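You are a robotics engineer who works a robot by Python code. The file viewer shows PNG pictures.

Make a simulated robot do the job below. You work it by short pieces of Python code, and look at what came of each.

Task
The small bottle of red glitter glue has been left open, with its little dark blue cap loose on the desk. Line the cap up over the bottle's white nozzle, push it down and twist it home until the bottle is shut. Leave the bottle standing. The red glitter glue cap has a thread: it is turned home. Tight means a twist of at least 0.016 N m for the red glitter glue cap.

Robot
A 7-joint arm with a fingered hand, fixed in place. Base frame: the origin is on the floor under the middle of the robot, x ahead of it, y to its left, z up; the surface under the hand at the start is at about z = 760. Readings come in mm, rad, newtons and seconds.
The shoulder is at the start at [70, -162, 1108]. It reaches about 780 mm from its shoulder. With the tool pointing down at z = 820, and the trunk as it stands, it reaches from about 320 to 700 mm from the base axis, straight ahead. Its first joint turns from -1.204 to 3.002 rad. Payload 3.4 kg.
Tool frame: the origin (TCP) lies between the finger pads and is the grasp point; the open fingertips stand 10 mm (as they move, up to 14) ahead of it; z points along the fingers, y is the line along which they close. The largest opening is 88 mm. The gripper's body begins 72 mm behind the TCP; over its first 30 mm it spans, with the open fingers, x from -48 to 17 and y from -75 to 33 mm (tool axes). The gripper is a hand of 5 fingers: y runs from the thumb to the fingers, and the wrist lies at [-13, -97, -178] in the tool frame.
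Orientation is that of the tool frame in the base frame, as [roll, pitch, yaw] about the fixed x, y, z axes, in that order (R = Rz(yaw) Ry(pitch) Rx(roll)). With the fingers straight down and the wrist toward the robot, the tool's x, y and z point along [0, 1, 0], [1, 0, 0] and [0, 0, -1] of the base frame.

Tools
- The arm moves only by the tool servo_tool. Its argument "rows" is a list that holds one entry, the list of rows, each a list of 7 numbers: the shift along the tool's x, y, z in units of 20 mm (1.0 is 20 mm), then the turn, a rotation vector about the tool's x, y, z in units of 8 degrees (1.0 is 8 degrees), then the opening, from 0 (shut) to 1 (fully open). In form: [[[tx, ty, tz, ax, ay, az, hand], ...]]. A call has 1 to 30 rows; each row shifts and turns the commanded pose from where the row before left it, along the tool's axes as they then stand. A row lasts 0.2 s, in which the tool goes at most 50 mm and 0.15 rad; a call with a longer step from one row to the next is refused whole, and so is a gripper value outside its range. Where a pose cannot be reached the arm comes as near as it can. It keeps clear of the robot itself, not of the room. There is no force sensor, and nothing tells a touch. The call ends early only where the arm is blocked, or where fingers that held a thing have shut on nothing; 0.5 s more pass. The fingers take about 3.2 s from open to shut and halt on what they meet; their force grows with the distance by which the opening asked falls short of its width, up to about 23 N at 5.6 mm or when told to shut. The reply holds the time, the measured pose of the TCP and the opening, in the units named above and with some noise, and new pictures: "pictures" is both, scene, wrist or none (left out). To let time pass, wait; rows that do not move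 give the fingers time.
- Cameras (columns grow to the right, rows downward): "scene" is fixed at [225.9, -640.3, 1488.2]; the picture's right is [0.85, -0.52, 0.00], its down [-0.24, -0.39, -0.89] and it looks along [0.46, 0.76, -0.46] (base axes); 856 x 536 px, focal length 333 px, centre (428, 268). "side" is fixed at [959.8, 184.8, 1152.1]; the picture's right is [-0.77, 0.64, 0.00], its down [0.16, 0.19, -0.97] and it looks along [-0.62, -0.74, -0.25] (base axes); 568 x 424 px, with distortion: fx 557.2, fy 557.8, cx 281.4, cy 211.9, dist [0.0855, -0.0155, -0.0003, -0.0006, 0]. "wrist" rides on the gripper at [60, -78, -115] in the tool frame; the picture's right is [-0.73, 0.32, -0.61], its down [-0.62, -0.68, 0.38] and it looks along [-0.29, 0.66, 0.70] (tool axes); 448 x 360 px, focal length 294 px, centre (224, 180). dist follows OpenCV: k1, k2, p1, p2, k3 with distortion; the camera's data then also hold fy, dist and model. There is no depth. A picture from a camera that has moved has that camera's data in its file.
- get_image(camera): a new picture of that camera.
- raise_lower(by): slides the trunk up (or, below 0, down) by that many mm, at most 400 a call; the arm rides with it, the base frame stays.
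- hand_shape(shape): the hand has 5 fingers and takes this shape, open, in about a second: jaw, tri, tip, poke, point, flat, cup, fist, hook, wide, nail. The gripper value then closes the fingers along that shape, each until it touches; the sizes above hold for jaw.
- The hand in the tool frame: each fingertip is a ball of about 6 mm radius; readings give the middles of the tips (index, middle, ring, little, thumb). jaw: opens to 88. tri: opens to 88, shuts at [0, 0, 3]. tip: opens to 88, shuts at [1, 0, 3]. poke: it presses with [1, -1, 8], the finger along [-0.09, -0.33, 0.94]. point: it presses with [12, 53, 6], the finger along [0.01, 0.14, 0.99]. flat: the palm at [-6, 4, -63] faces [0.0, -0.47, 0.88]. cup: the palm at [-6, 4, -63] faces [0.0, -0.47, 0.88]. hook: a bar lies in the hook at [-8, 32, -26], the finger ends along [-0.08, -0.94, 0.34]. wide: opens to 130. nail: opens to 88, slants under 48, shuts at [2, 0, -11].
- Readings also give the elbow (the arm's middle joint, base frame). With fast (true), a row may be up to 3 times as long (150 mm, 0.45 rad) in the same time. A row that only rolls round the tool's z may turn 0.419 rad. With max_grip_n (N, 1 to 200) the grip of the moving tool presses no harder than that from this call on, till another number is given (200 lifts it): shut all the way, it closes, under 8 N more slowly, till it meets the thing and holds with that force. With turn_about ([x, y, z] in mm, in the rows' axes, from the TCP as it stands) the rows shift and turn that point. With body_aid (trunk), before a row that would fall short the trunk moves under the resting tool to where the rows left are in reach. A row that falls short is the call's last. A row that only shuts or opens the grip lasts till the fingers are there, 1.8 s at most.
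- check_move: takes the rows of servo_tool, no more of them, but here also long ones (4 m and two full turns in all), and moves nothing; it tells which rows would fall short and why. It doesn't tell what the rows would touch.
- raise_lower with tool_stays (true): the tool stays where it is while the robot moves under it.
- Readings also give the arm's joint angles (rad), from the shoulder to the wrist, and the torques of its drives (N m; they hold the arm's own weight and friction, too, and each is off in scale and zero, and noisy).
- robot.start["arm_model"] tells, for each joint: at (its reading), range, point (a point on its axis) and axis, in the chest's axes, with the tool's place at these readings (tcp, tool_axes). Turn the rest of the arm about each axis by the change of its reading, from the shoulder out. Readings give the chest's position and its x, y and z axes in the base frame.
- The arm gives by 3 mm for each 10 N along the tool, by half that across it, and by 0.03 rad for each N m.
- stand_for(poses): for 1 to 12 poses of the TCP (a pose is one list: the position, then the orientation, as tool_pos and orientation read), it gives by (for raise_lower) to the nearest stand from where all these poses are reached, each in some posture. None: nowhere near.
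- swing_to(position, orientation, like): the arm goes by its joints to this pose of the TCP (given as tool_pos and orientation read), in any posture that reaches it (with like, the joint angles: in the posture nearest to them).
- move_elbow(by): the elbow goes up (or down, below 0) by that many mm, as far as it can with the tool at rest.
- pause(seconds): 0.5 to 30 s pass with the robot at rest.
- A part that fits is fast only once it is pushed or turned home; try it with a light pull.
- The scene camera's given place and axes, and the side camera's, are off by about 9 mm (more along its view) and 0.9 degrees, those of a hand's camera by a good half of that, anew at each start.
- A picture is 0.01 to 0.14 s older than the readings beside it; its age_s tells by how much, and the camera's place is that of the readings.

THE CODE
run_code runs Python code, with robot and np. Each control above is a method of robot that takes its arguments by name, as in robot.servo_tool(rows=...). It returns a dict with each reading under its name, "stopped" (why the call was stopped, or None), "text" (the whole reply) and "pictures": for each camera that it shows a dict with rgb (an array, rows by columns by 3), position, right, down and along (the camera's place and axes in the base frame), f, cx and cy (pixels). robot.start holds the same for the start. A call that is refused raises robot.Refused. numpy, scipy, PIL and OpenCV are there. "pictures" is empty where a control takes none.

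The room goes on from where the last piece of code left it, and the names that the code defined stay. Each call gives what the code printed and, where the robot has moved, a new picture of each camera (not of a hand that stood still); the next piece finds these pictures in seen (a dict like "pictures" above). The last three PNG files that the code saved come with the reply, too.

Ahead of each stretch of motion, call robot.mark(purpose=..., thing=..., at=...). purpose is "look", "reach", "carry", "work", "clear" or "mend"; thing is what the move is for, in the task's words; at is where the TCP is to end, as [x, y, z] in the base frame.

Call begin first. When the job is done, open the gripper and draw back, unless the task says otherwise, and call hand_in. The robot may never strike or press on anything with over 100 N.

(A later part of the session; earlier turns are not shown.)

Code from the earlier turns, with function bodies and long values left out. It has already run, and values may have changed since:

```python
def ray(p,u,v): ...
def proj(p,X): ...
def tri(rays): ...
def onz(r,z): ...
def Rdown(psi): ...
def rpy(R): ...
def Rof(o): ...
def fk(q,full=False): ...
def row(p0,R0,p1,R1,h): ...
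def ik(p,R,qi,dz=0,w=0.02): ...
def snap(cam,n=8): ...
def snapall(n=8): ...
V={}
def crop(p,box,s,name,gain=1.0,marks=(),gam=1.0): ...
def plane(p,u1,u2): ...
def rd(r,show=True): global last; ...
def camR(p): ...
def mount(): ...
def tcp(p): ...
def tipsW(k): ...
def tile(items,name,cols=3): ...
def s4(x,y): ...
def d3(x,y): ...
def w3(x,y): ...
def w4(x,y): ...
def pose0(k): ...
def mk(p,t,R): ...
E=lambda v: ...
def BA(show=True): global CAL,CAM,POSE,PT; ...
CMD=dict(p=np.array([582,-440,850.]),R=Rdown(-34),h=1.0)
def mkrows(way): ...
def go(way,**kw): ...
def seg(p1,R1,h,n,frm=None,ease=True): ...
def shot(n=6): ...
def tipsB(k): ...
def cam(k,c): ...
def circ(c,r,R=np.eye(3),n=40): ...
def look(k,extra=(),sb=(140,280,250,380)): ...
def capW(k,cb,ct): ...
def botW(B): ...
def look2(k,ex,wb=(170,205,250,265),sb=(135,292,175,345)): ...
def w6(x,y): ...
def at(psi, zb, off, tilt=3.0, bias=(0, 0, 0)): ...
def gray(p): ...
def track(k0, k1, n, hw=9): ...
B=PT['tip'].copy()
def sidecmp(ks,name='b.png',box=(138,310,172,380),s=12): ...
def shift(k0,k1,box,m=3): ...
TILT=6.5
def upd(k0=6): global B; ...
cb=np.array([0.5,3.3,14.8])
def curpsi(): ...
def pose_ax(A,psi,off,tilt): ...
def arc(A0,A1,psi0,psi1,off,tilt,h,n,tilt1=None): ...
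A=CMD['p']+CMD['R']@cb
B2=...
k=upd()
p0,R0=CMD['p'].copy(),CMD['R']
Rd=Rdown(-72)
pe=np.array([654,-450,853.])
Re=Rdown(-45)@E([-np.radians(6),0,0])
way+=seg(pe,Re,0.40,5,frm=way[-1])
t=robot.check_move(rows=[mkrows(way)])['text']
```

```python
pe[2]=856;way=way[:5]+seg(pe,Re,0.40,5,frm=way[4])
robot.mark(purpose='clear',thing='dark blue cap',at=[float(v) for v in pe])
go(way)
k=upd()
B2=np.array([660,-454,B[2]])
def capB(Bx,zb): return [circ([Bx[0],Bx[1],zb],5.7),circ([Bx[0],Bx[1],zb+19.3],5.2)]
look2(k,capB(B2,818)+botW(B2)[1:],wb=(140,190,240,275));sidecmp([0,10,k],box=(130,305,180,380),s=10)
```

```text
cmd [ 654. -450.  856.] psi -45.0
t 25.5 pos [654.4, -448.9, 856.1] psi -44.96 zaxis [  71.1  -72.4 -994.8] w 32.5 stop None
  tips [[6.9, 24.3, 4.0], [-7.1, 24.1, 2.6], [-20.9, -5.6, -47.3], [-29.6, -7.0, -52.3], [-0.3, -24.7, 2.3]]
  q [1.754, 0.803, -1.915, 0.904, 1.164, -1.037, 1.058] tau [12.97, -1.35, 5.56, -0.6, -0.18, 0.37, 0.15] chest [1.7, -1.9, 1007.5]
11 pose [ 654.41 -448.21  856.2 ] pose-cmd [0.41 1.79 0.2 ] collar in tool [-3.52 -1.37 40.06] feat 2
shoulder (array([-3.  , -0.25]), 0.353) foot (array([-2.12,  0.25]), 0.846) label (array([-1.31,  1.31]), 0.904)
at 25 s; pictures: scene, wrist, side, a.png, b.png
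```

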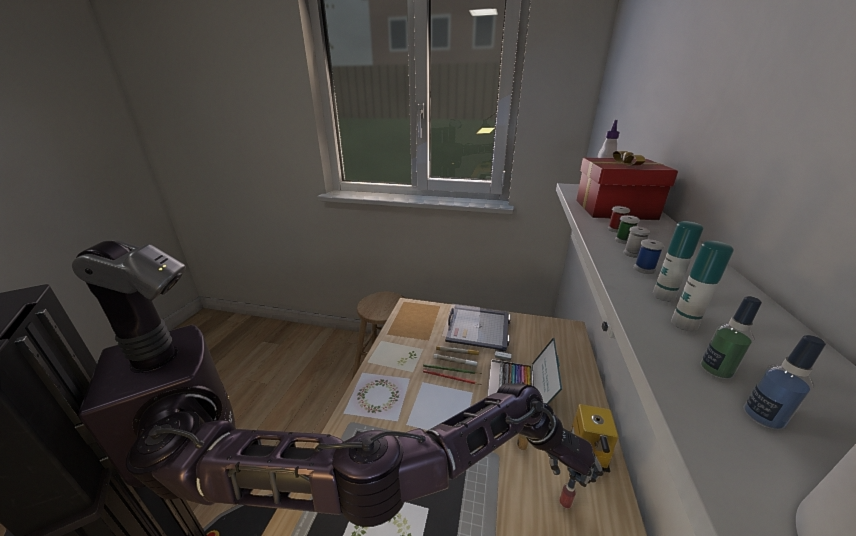

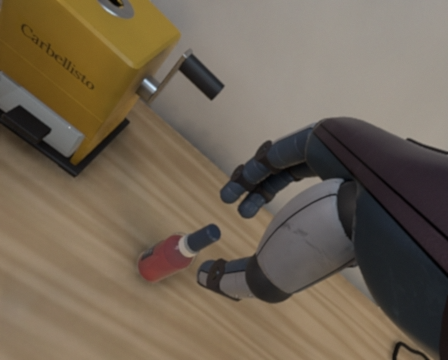

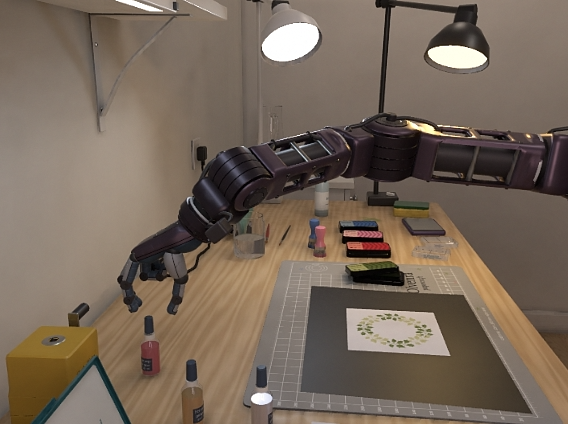

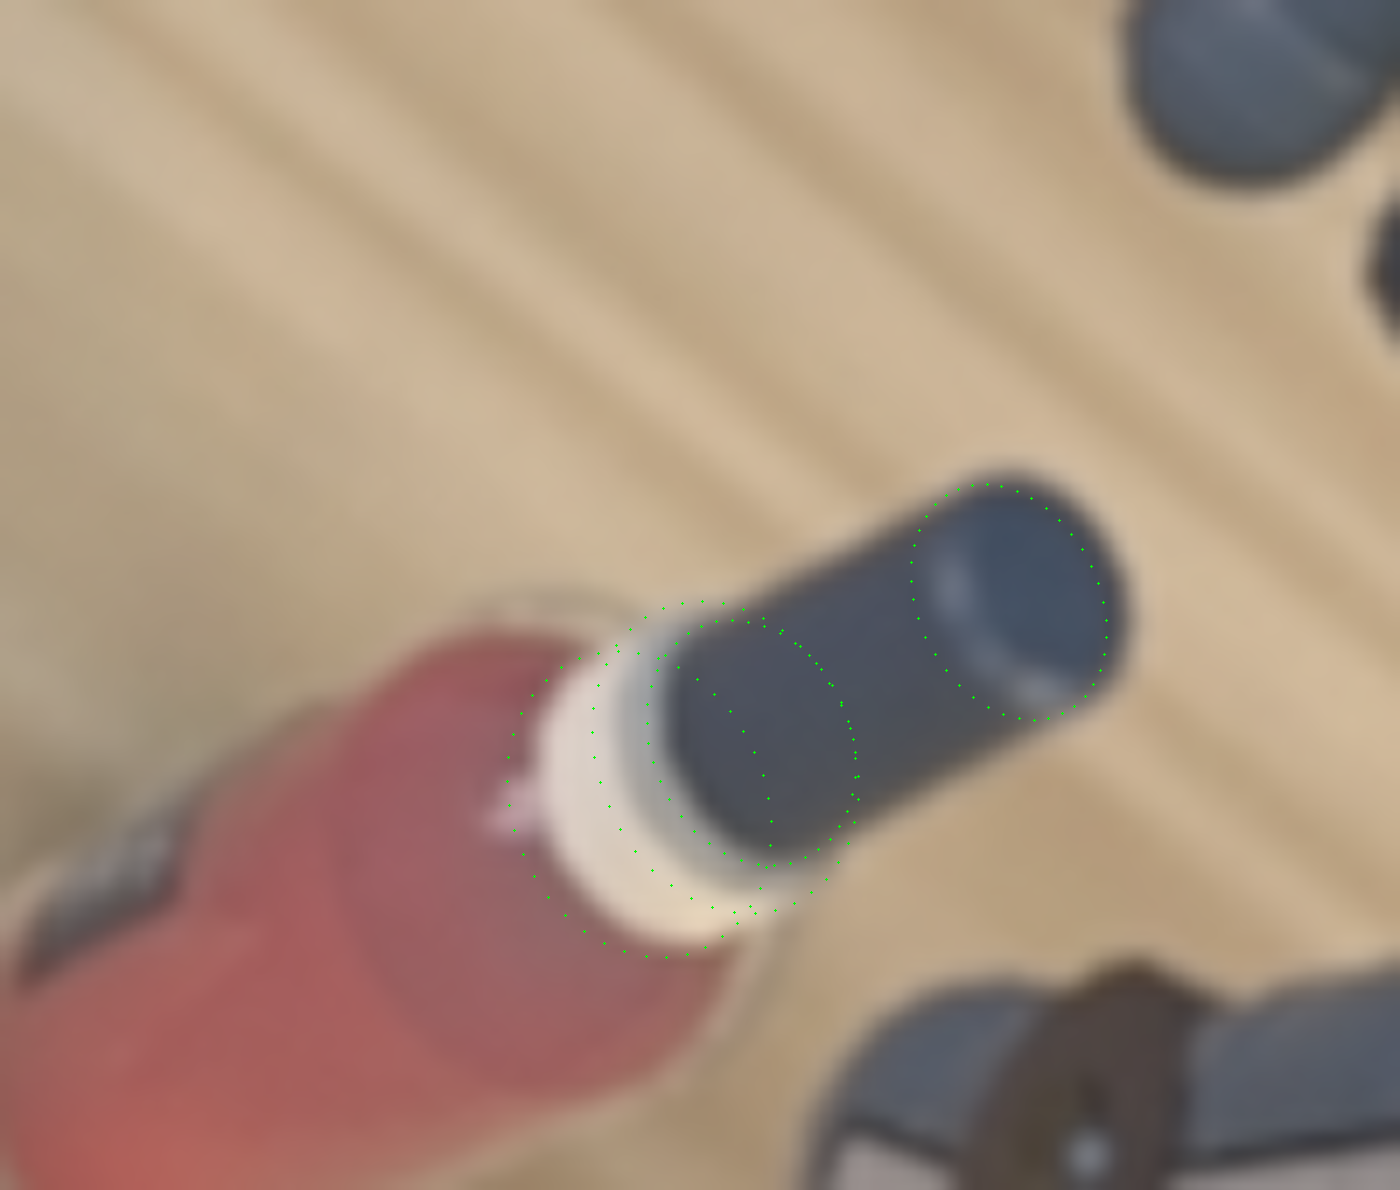

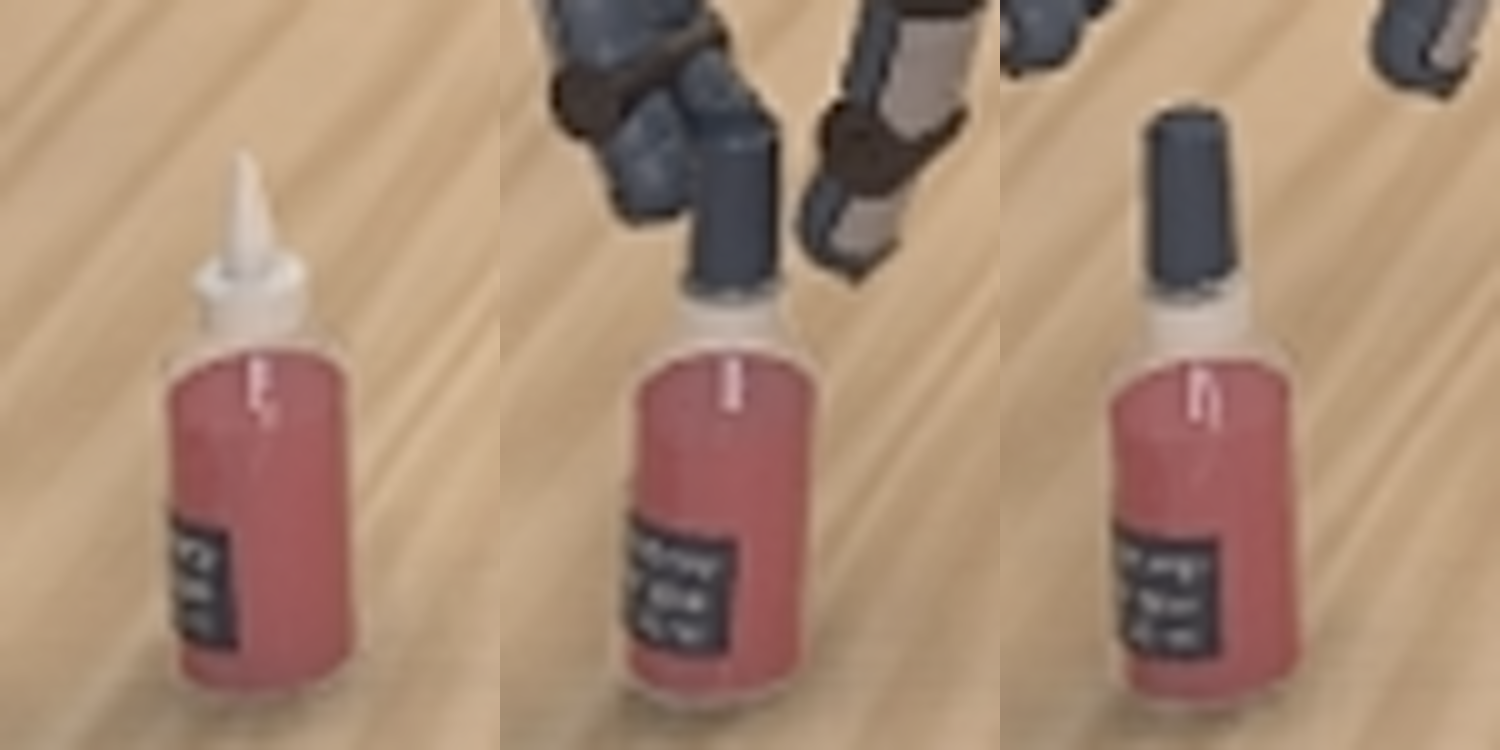

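```python
C,e=tri([ray(CAM[11],212.9,232.4),ray(CAM['side'],148.6-0.3,317.5)]);print(C,e)
robot.mark(purpose='reach',thing='dark blue cap',at=[float(C[0]),float(C[1]),833.])
rd(robot.hand_shape(shape='tip'));CMD['h']=1
k=upd()
crop(V[k]['wrist'],(130,110,400,360),4,'a.png',1.4,[proj(CAM[k],tipsB(k))],0.8)
crop(V[k]['side'],(90,230,220,380),7,'b.png',1.3,[proj(CAM['side'],tipsB(k))],0.8)
qn=np.array(last['joint angles'])
for tl in (4,6.5,9):
  print(tl,[(psi,round(float(ik(*pose_ax([C[0]-.7,C[1]-.6,830],psi,np.array([0.5,0.4,3.2]),tl),qn,-102)[0][3]),2)) for psi in [6,3,0,-3,-6,-34,-56,-59,-62,-65,-68,-71]])
```

```text
[ 660.23 -454.2   838.17] [0.3, 0.3]
t 26.4 pos [654.4, -449.4, 856.1] psi -45.09 zaxis [  70.9  -68.3 -995.1] w 76.1 stop None
  tips [[-0.7, 49.2, 2.6], [-6.9, -4.3, -35.7], [-20.9, -5.6, -47.3], [-29.6, -7.0, -52.3], [0.7, -49.2, 1.5]]
  q [1.752, 0.803, -1.915, 0.901, 1.166, -1.037, 1.058] tau [13.66, -1.4, 5.61, -0.58, -0.32, 0.37, 0.14] chest [1.7, -1.9, 1007.6]
12 pose [ 654.4  -448.77  856.25] pose-cmd [0.4  1.23 0.25] collar in tool [-3.19 -1.68 40.07] feat 2
shoulder (array([-3.  , -0.25]), 0.353) foot (array([-2.12,  0.25]), 0.846) label (array([-1.31,  1.31]), 0.904)
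4 [(6, 0.2), (3, 0.2), (0, 0.41), (-3, 0.5), (-6, 0.57), (-34, 0.79), (-56, 0.65), (-59, 0.6), (-62, 0.54), (-65, 0.46), (-68, 0.32), (-71, 0.2)]
6.5 [(6, 0.31), (3, 0.47), (0, 0.56), (-3, 0.63), (-6, 0.68), (-34, 0.87), (-56, 0.73), (-59, 0.69), (-62, 0.64), (-65, 0.58), (-68, 0.49), (-71, 0.36)]
9 [(6, 0.5), (3, 0.59), (0, 0.66), (-3, 0.72), (-6, 0.77), (-34, 0.94), (-56, 0.81), (-59, 0.77), (-62, 0.72), (-65, 0.66), (-68, 0.59), (-71, 0.49)]
at 35 s; pictures: scene, wrist, side, a.png, b.png
```

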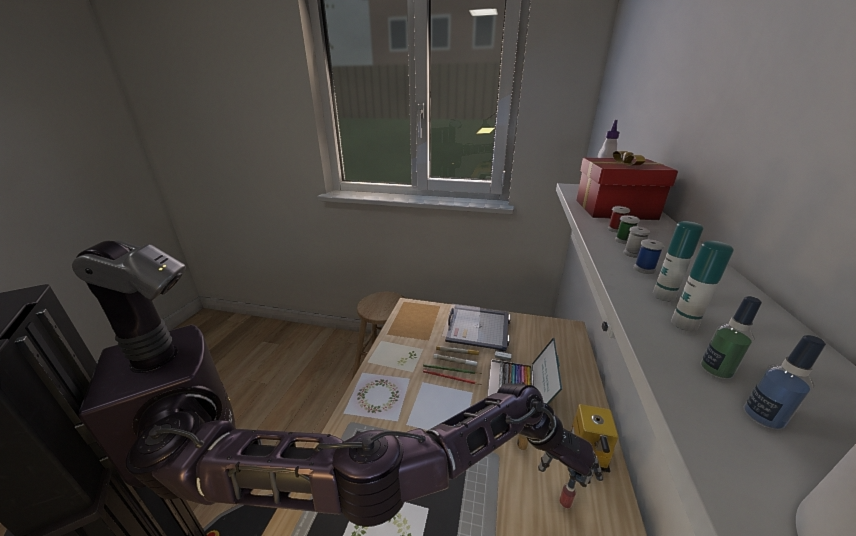

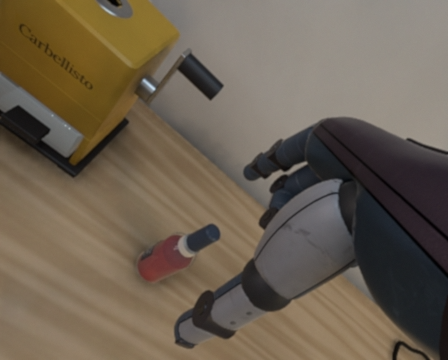

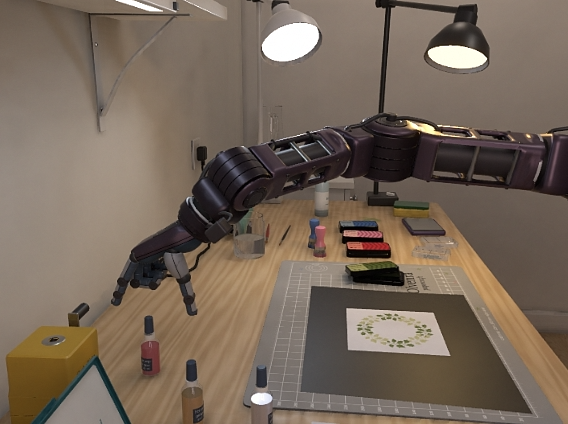

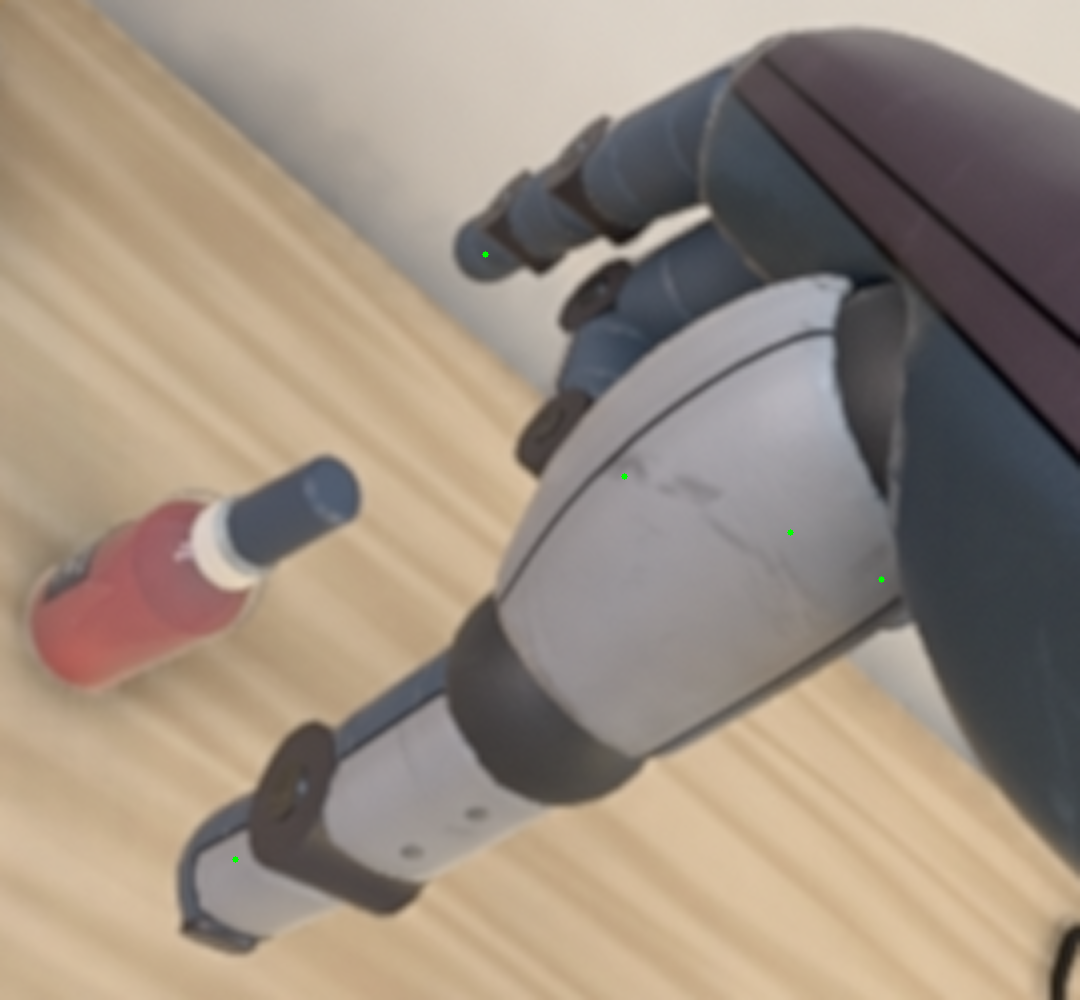

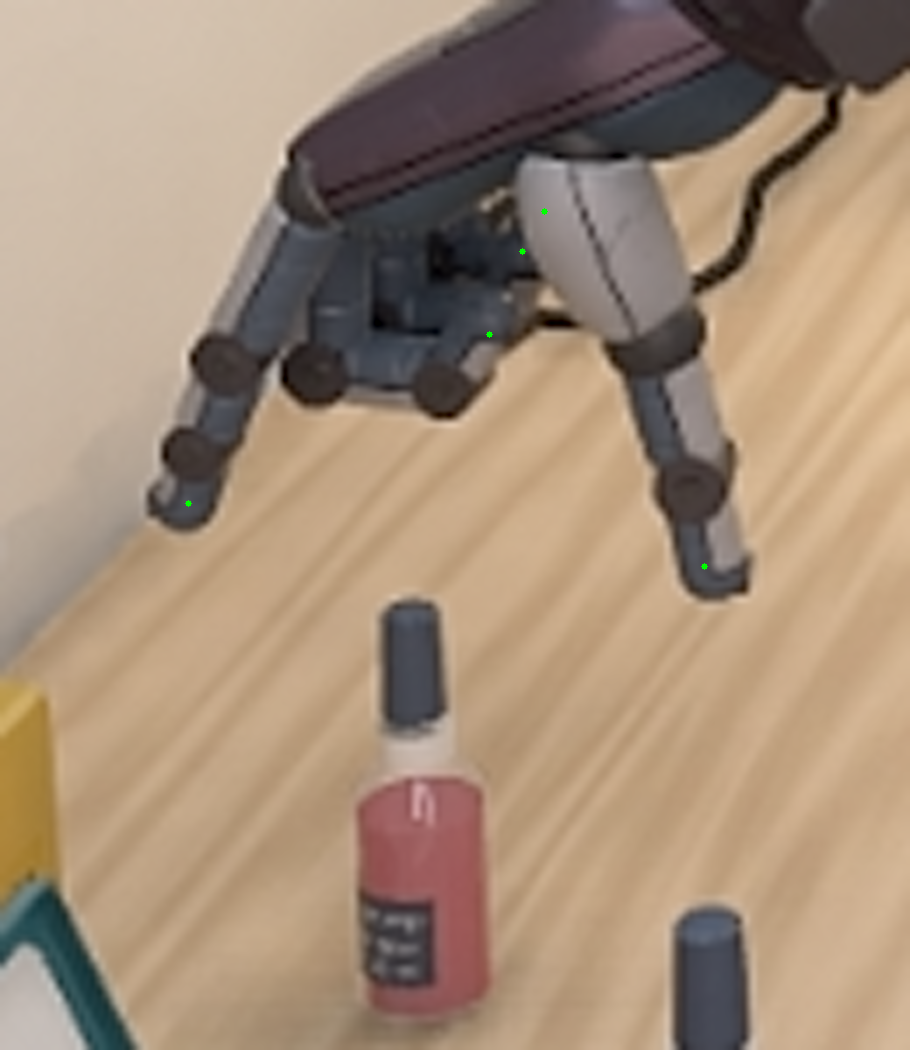

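```python
off=np.array([0.5,0.4,3.2]);TILT=5.0;bias=np.array([0.8,0.4,0.1])
A=np.array([C[0],C[1],830.5])-bias
Acur=CMD['p']+CMD['R']@off
way=[]
for i in range(1,12):
    s=i/11;e=lambda s:0.4*s+0.6*(3*s*s-2*s**3)
    a=Acur+(A-Acur)*np.array([e(min(1,s*1.5))]*2+[e(s)**1.5])
    way.append(pose_ax(a,-45+46*e(s),off,6-e(s))+(0.26,))
t=robot.check_move(rows=[mkrows(way)])['text'];print(t)
assert t.startswith('every')
go(way)
k=upd();B2=np.array([C[0],C[1],B[2]+0.3])
print('cap axis in tool',POSE[k][1].T@([C[0],C[1],830.5]-POSE[k][0]))
def view(k,ks):
    look2(k,capB(B2,818.8)+botW(B2)[1:]+[tipsB(k)[[0,4]]],wb=(160,185,260,285));sidecmp(ks+[k],box=(125,305,175,380),s=10)
view(k,[12])
```

```text
every row is in reach
fingertips at the last pose, as now bent (base frame): [[708.0, -454.0, 836.0], [653.0, -463.0, 873.0], [650.0, -476.0, 880.0], [648.0, -485.0, 885.0], [609.0, -456.0, 829.0]]
cmd [ 658.76 -455.12  833.55] psi 1.0
t 40.3 pos [660.6, -454.4, 833.6] psi 1.10 zaxis [  85.5    2.6 -996.3] w 19.7 stop None
  tips [[0.2, 16.7, 3.6], [-6.6, -2.9, -39.1], [-21.6, -5.1, -46.2], [-30.7, -7.3, -52.1], [0.0, -17.6, 3.2]]
  q [1.548, 0.798, -1.513, 0.497, 1.799, -0.887, -0.414] tau [13.95, 0.91, 4.09, 1.21, 0.19, 0.61, 0.15] chest [1.7, -2.1, 1007.6]
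13 pose [ 660.25 -453.81  834.18] pose-cmd [1.49 1.31 0.63] collar in tool [ 1.31 -7.98 17.35] feat 4
shoulder (array([-3.  , -0.25]), 0.341) foot (array([-2.12,  0.31]), 0.848) label (array([-1.31,  1.31]), 0.906)
cap axis in tool [-0.41 -0.34  3.66]
at 40 s; pictures: scene, wrist, side, a.png, b.png
```

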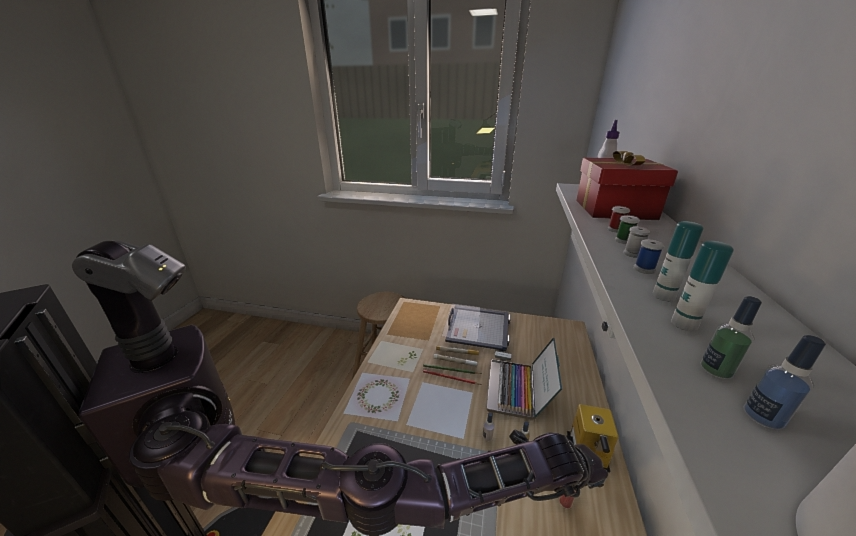

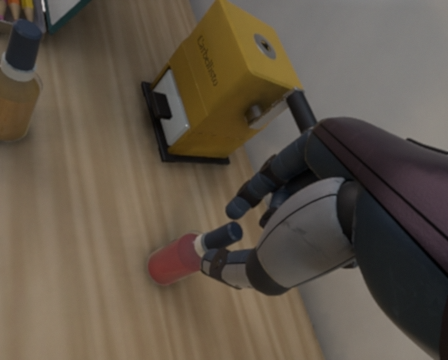

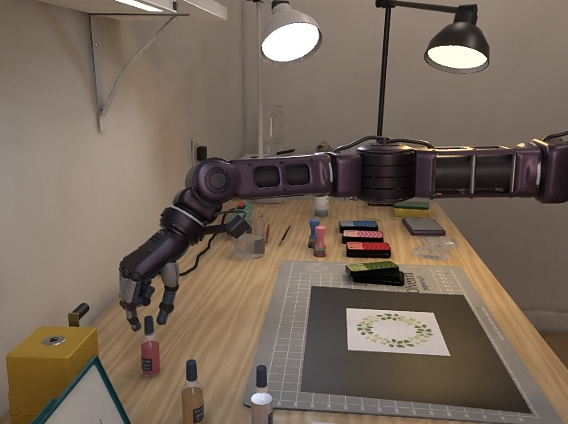

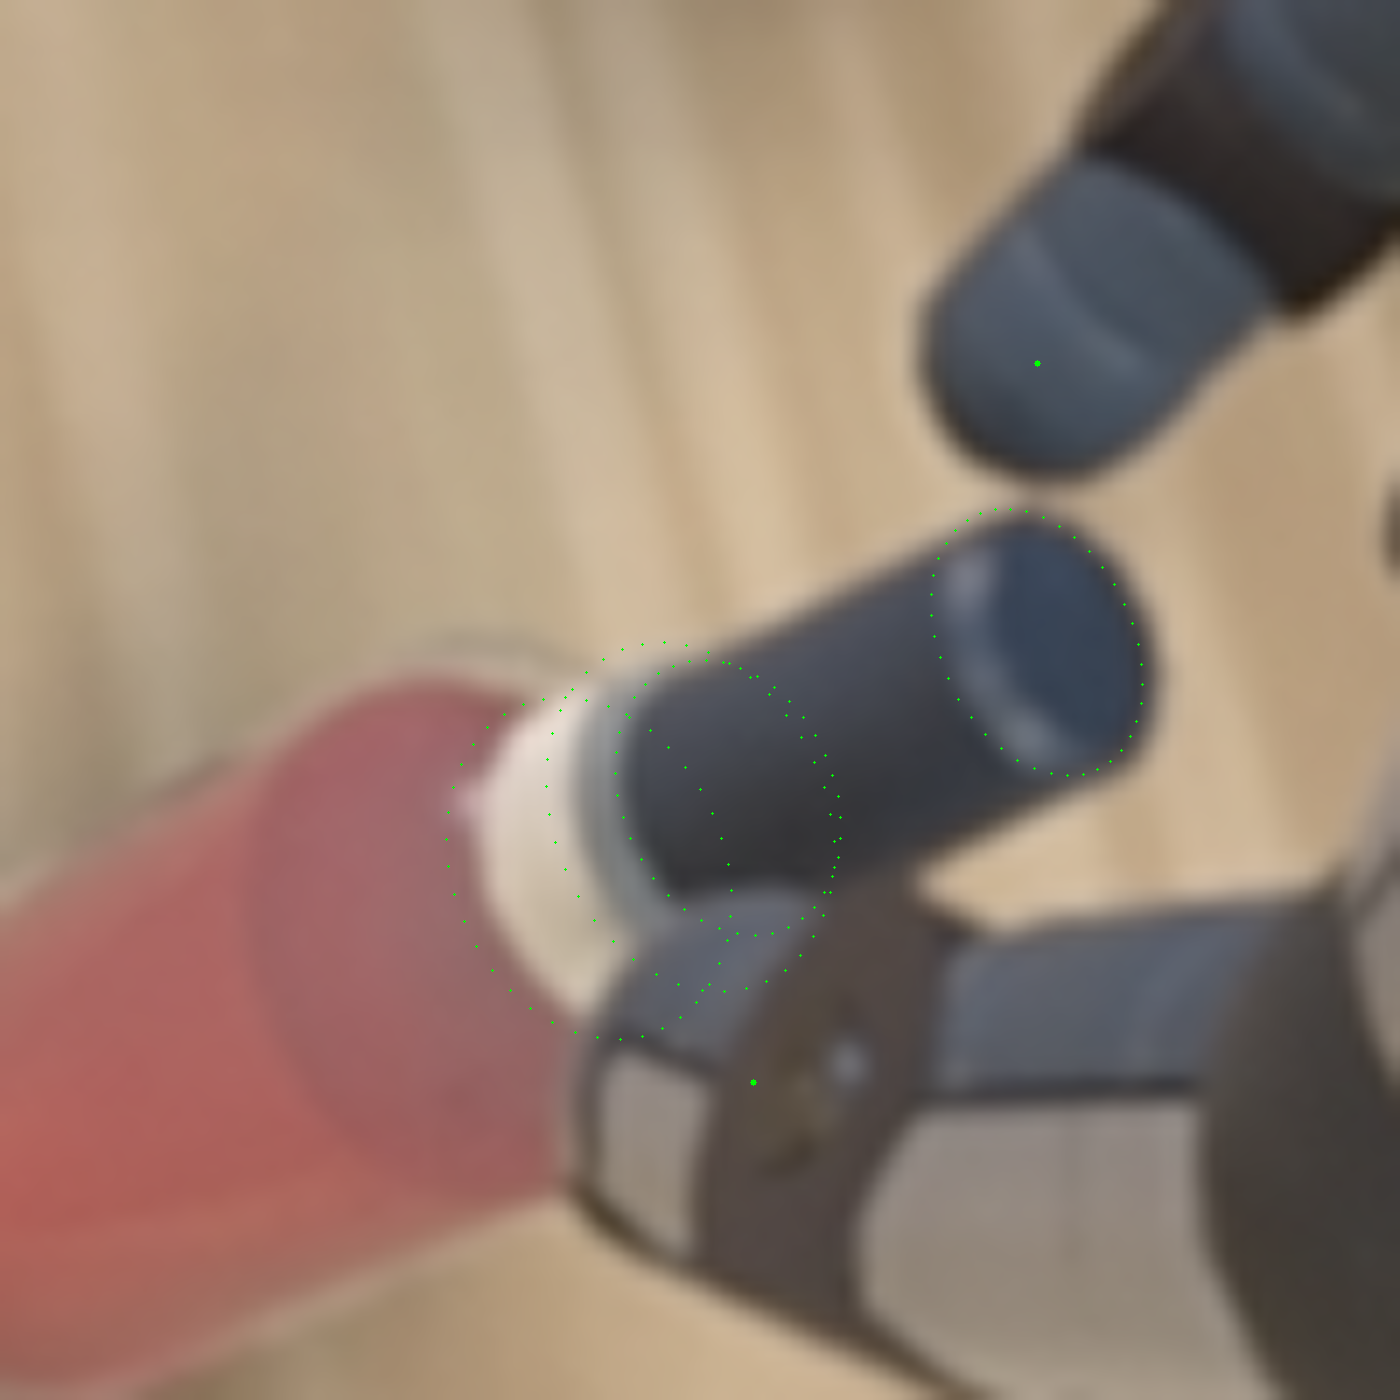

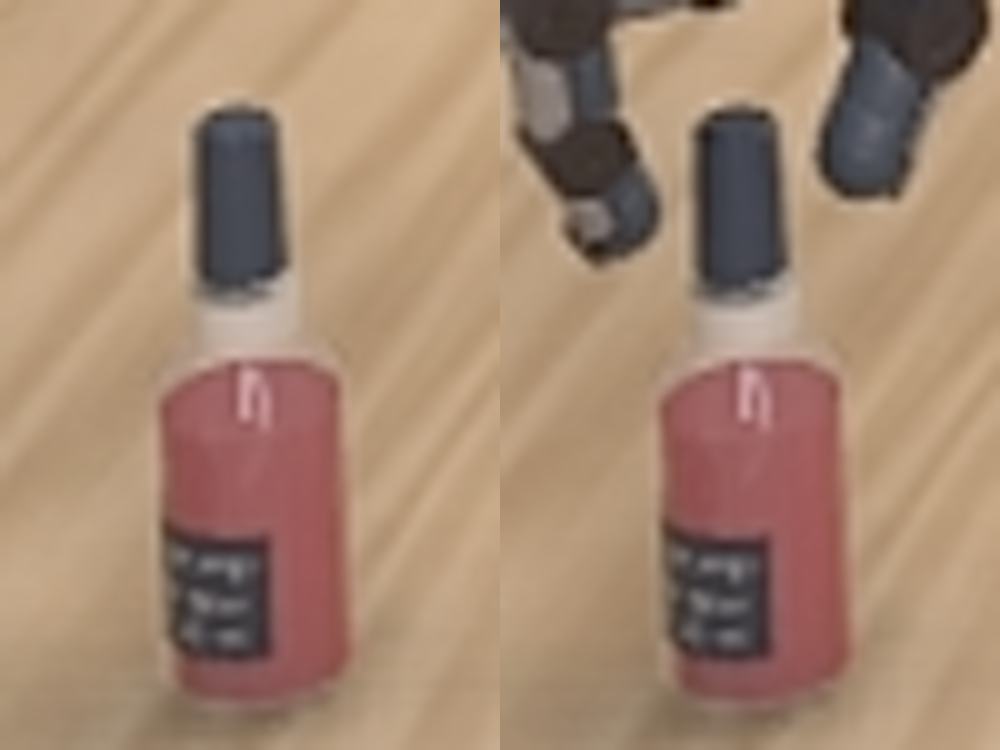

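```python
off=np.array([0.3,-0.1,3.4])
A=CMD['p']+CMD['R']@off+Rdown(1)@[-0.9,-0.1,0];print(A)
robot.mark(purpose='work',thing='dark blue cap',at=[float(v) for v in pose_ax(A-[0,0,3],1,off,TILT)[0]])
P0=pose_ax(A,1,off,TILT)
way=[P0+(0.19,),P0+(0.0,),P0+(0.0,)]+[pose_ax(A-[0,0,d],1,off,TILT)+(0.0,) for d in (1.5,3.0)]
go(way,max_grip_n=9)
k=upd();view(k,[13])
```

```text
[ 658.86 -455.71  830.16]
cmd [ 658.67 -456.02  830.55] psi 1.0
t 42.2 pos [661.0, -455.0, 832.7] psi 0.85 zaxis [  89.4    5.3 -996. ] w 10.9 stop None
  tips [[1.2, 9.8, 3.5], [-7.2, -3.2, -47.9], [-21.4, -5.9, -53.3], [-31.3, -5.9, -57.5], [-0.1, -10.2, 1.9]]
  q [1.545, 0.789, -1.506, 0.476, 1.806, -0.887, -0.428] tau [11.03, -0.14, 3.8, 0.21, 0.07, 0.31, -0.03] chest [1.1, -2.0, 1008.4]
14 pose [ 660.71 -455.08  832.94] pose-cmd [2.04 0.94 2.38] collar in tool [ 2.53 -8.37 16.06] feat 4
shoulder (array([-3.  , -0.25]), 0.295) foot (array([-2.06,  0.38]), 0.801) label (array([-1.31,  1.56]), 0.899)
at 42 s; pictures: scene, wrist, side, a.png, b.png
```

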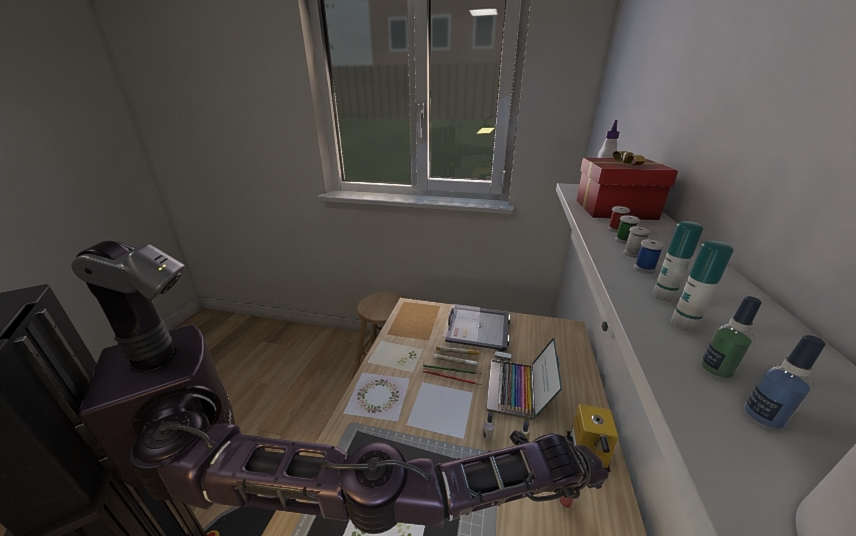

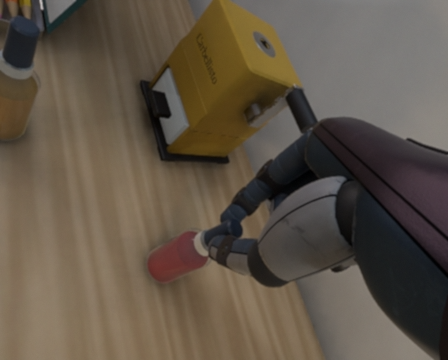

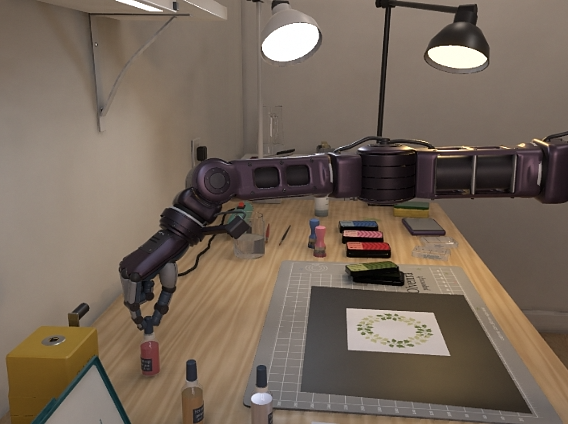

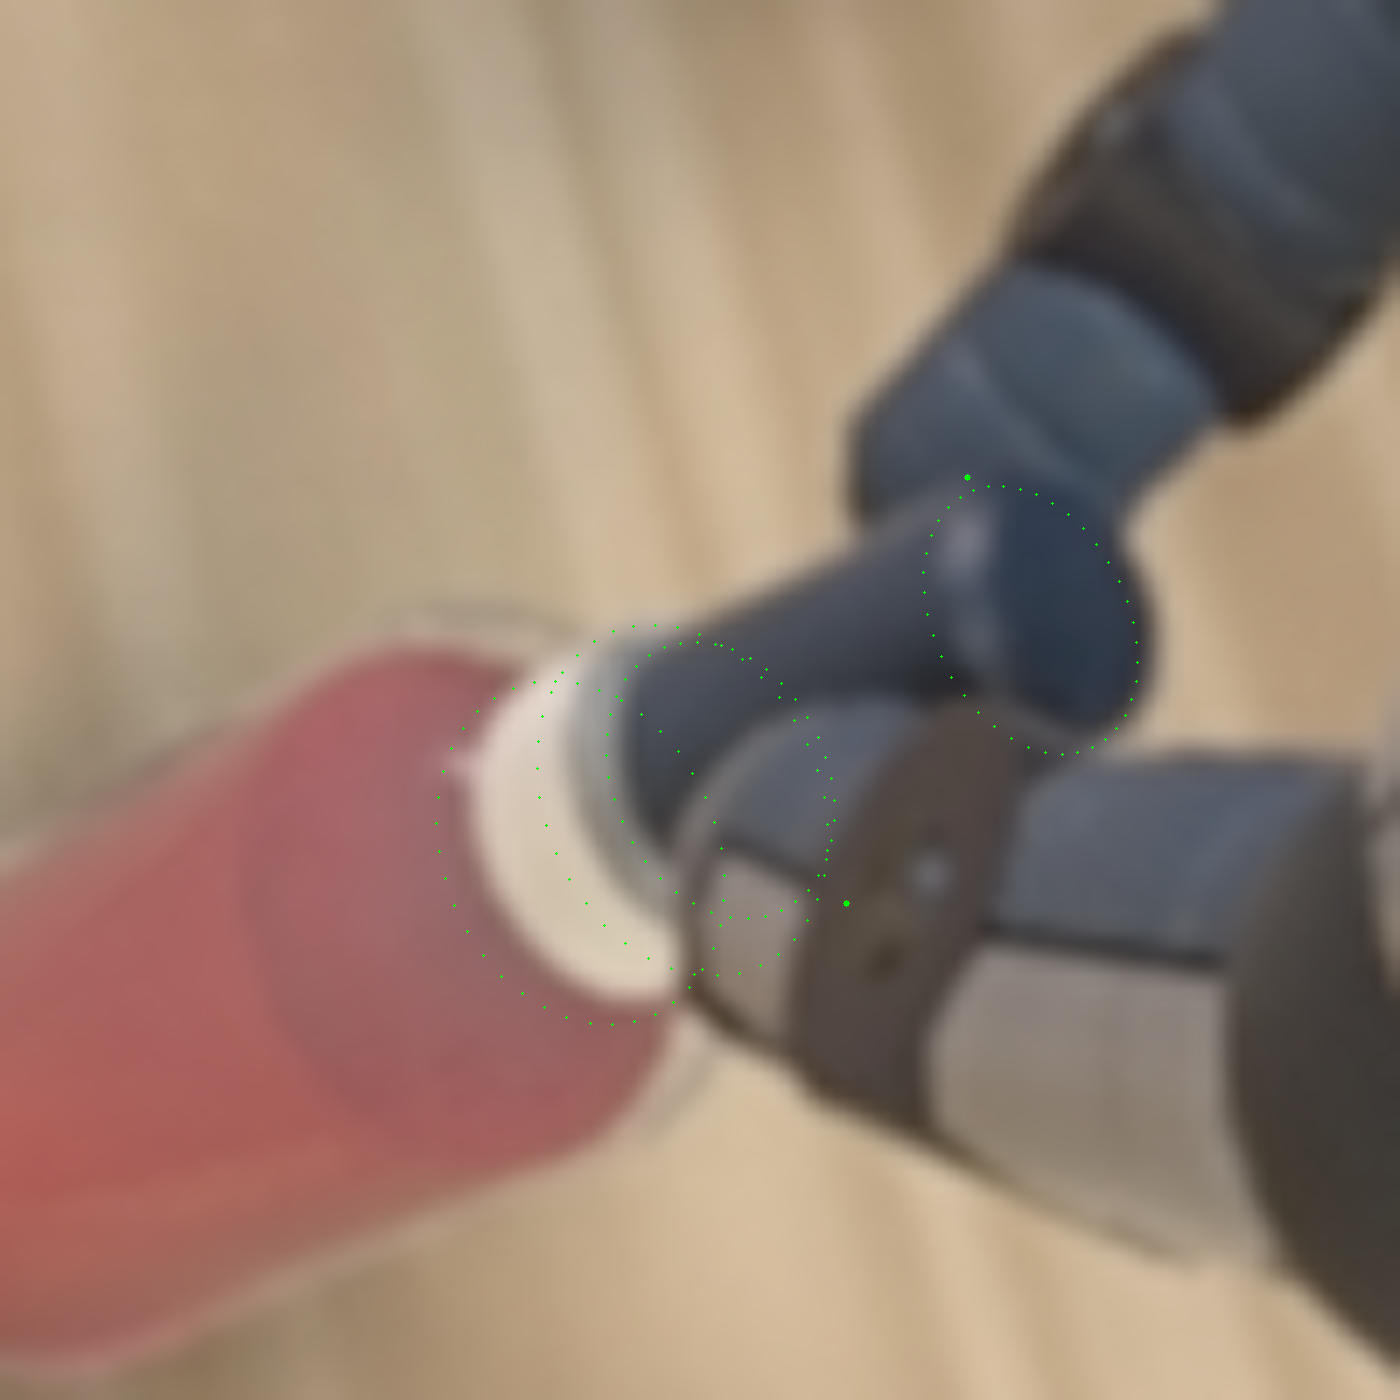

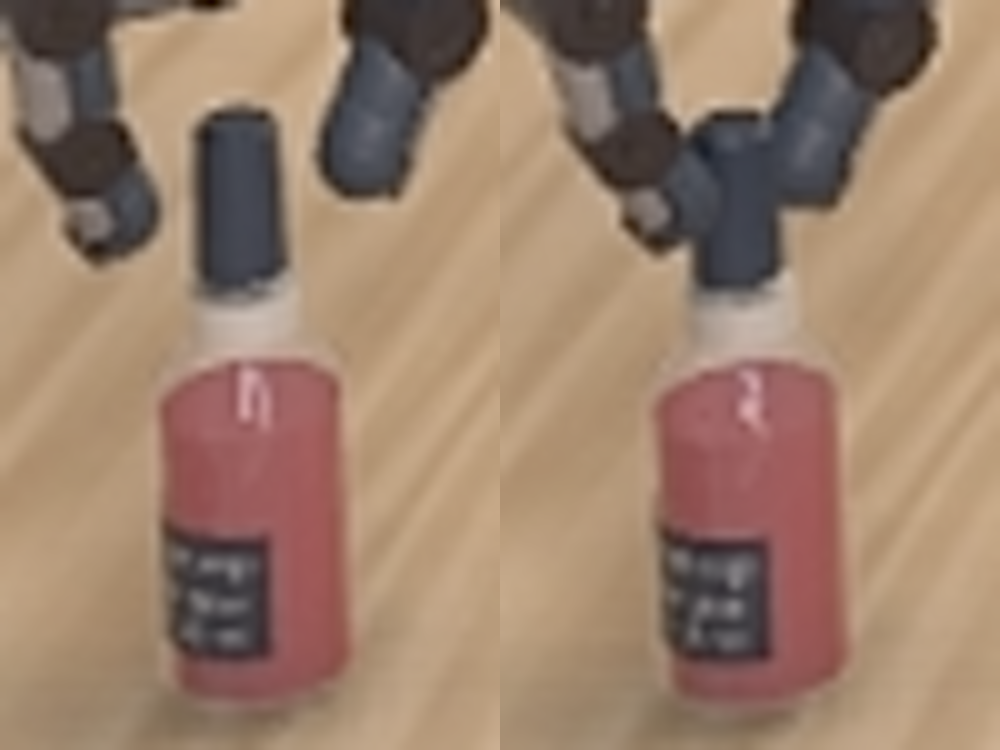

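```python
A1=A+[0.7,0.2,-3.5]
way=arc(A-[0,0,3],A1,1,-65,off,TILT,0,10)
t=robot.check_move(rows=[mkrows(way)])['text'];print(t[:60]);assert t.startswith('every')
robot.mark(purpose='work',thing='dark blue cap',at=[float(v) for v in way[-1][0]])
go(way)
k=upd();view(k,[13,14])
```

```text
every row is in reach
fingertips at the last pose, as now be
cmd [ 659.21 -455.46  830.05] psi -65.0
t 44.8 pos [660.5, -453.6, 833.8] psi -65.15 zaxis [  40.4  -77.7 -996.2] w 9.6 stop None
  tips [[1.2, 9.8, 3.5], [-7.4, -1.7, -48.6], [-21.2, -3.8, -54.7], [-31.1, -5.1, -59.8], [1.4, -10.2, 1.3]]
  q [1.648, 0.581, -1.916, 0.527, 1.178, -1.159, 1.239] tau [11.64, -0.87, 3.19, -0.34, -0.02, 0.12, 0.05] chest [1.1, -1.8, 1008.0]
15 pose [ 660.58 -453.68  832.63] pose-cmd [1.37 1.79 2.58] collar in tool [-5.78 -5.27 16.  ] feat 1
shoulder (array([-3.  , -0.19]), 0.317) foot (array([-1.88,  0.19]), 0.809) label (array([-1.38,  1.62]), 0.907)
at 45 s; pictures: scene, wrist, side, a.png, b.png
```

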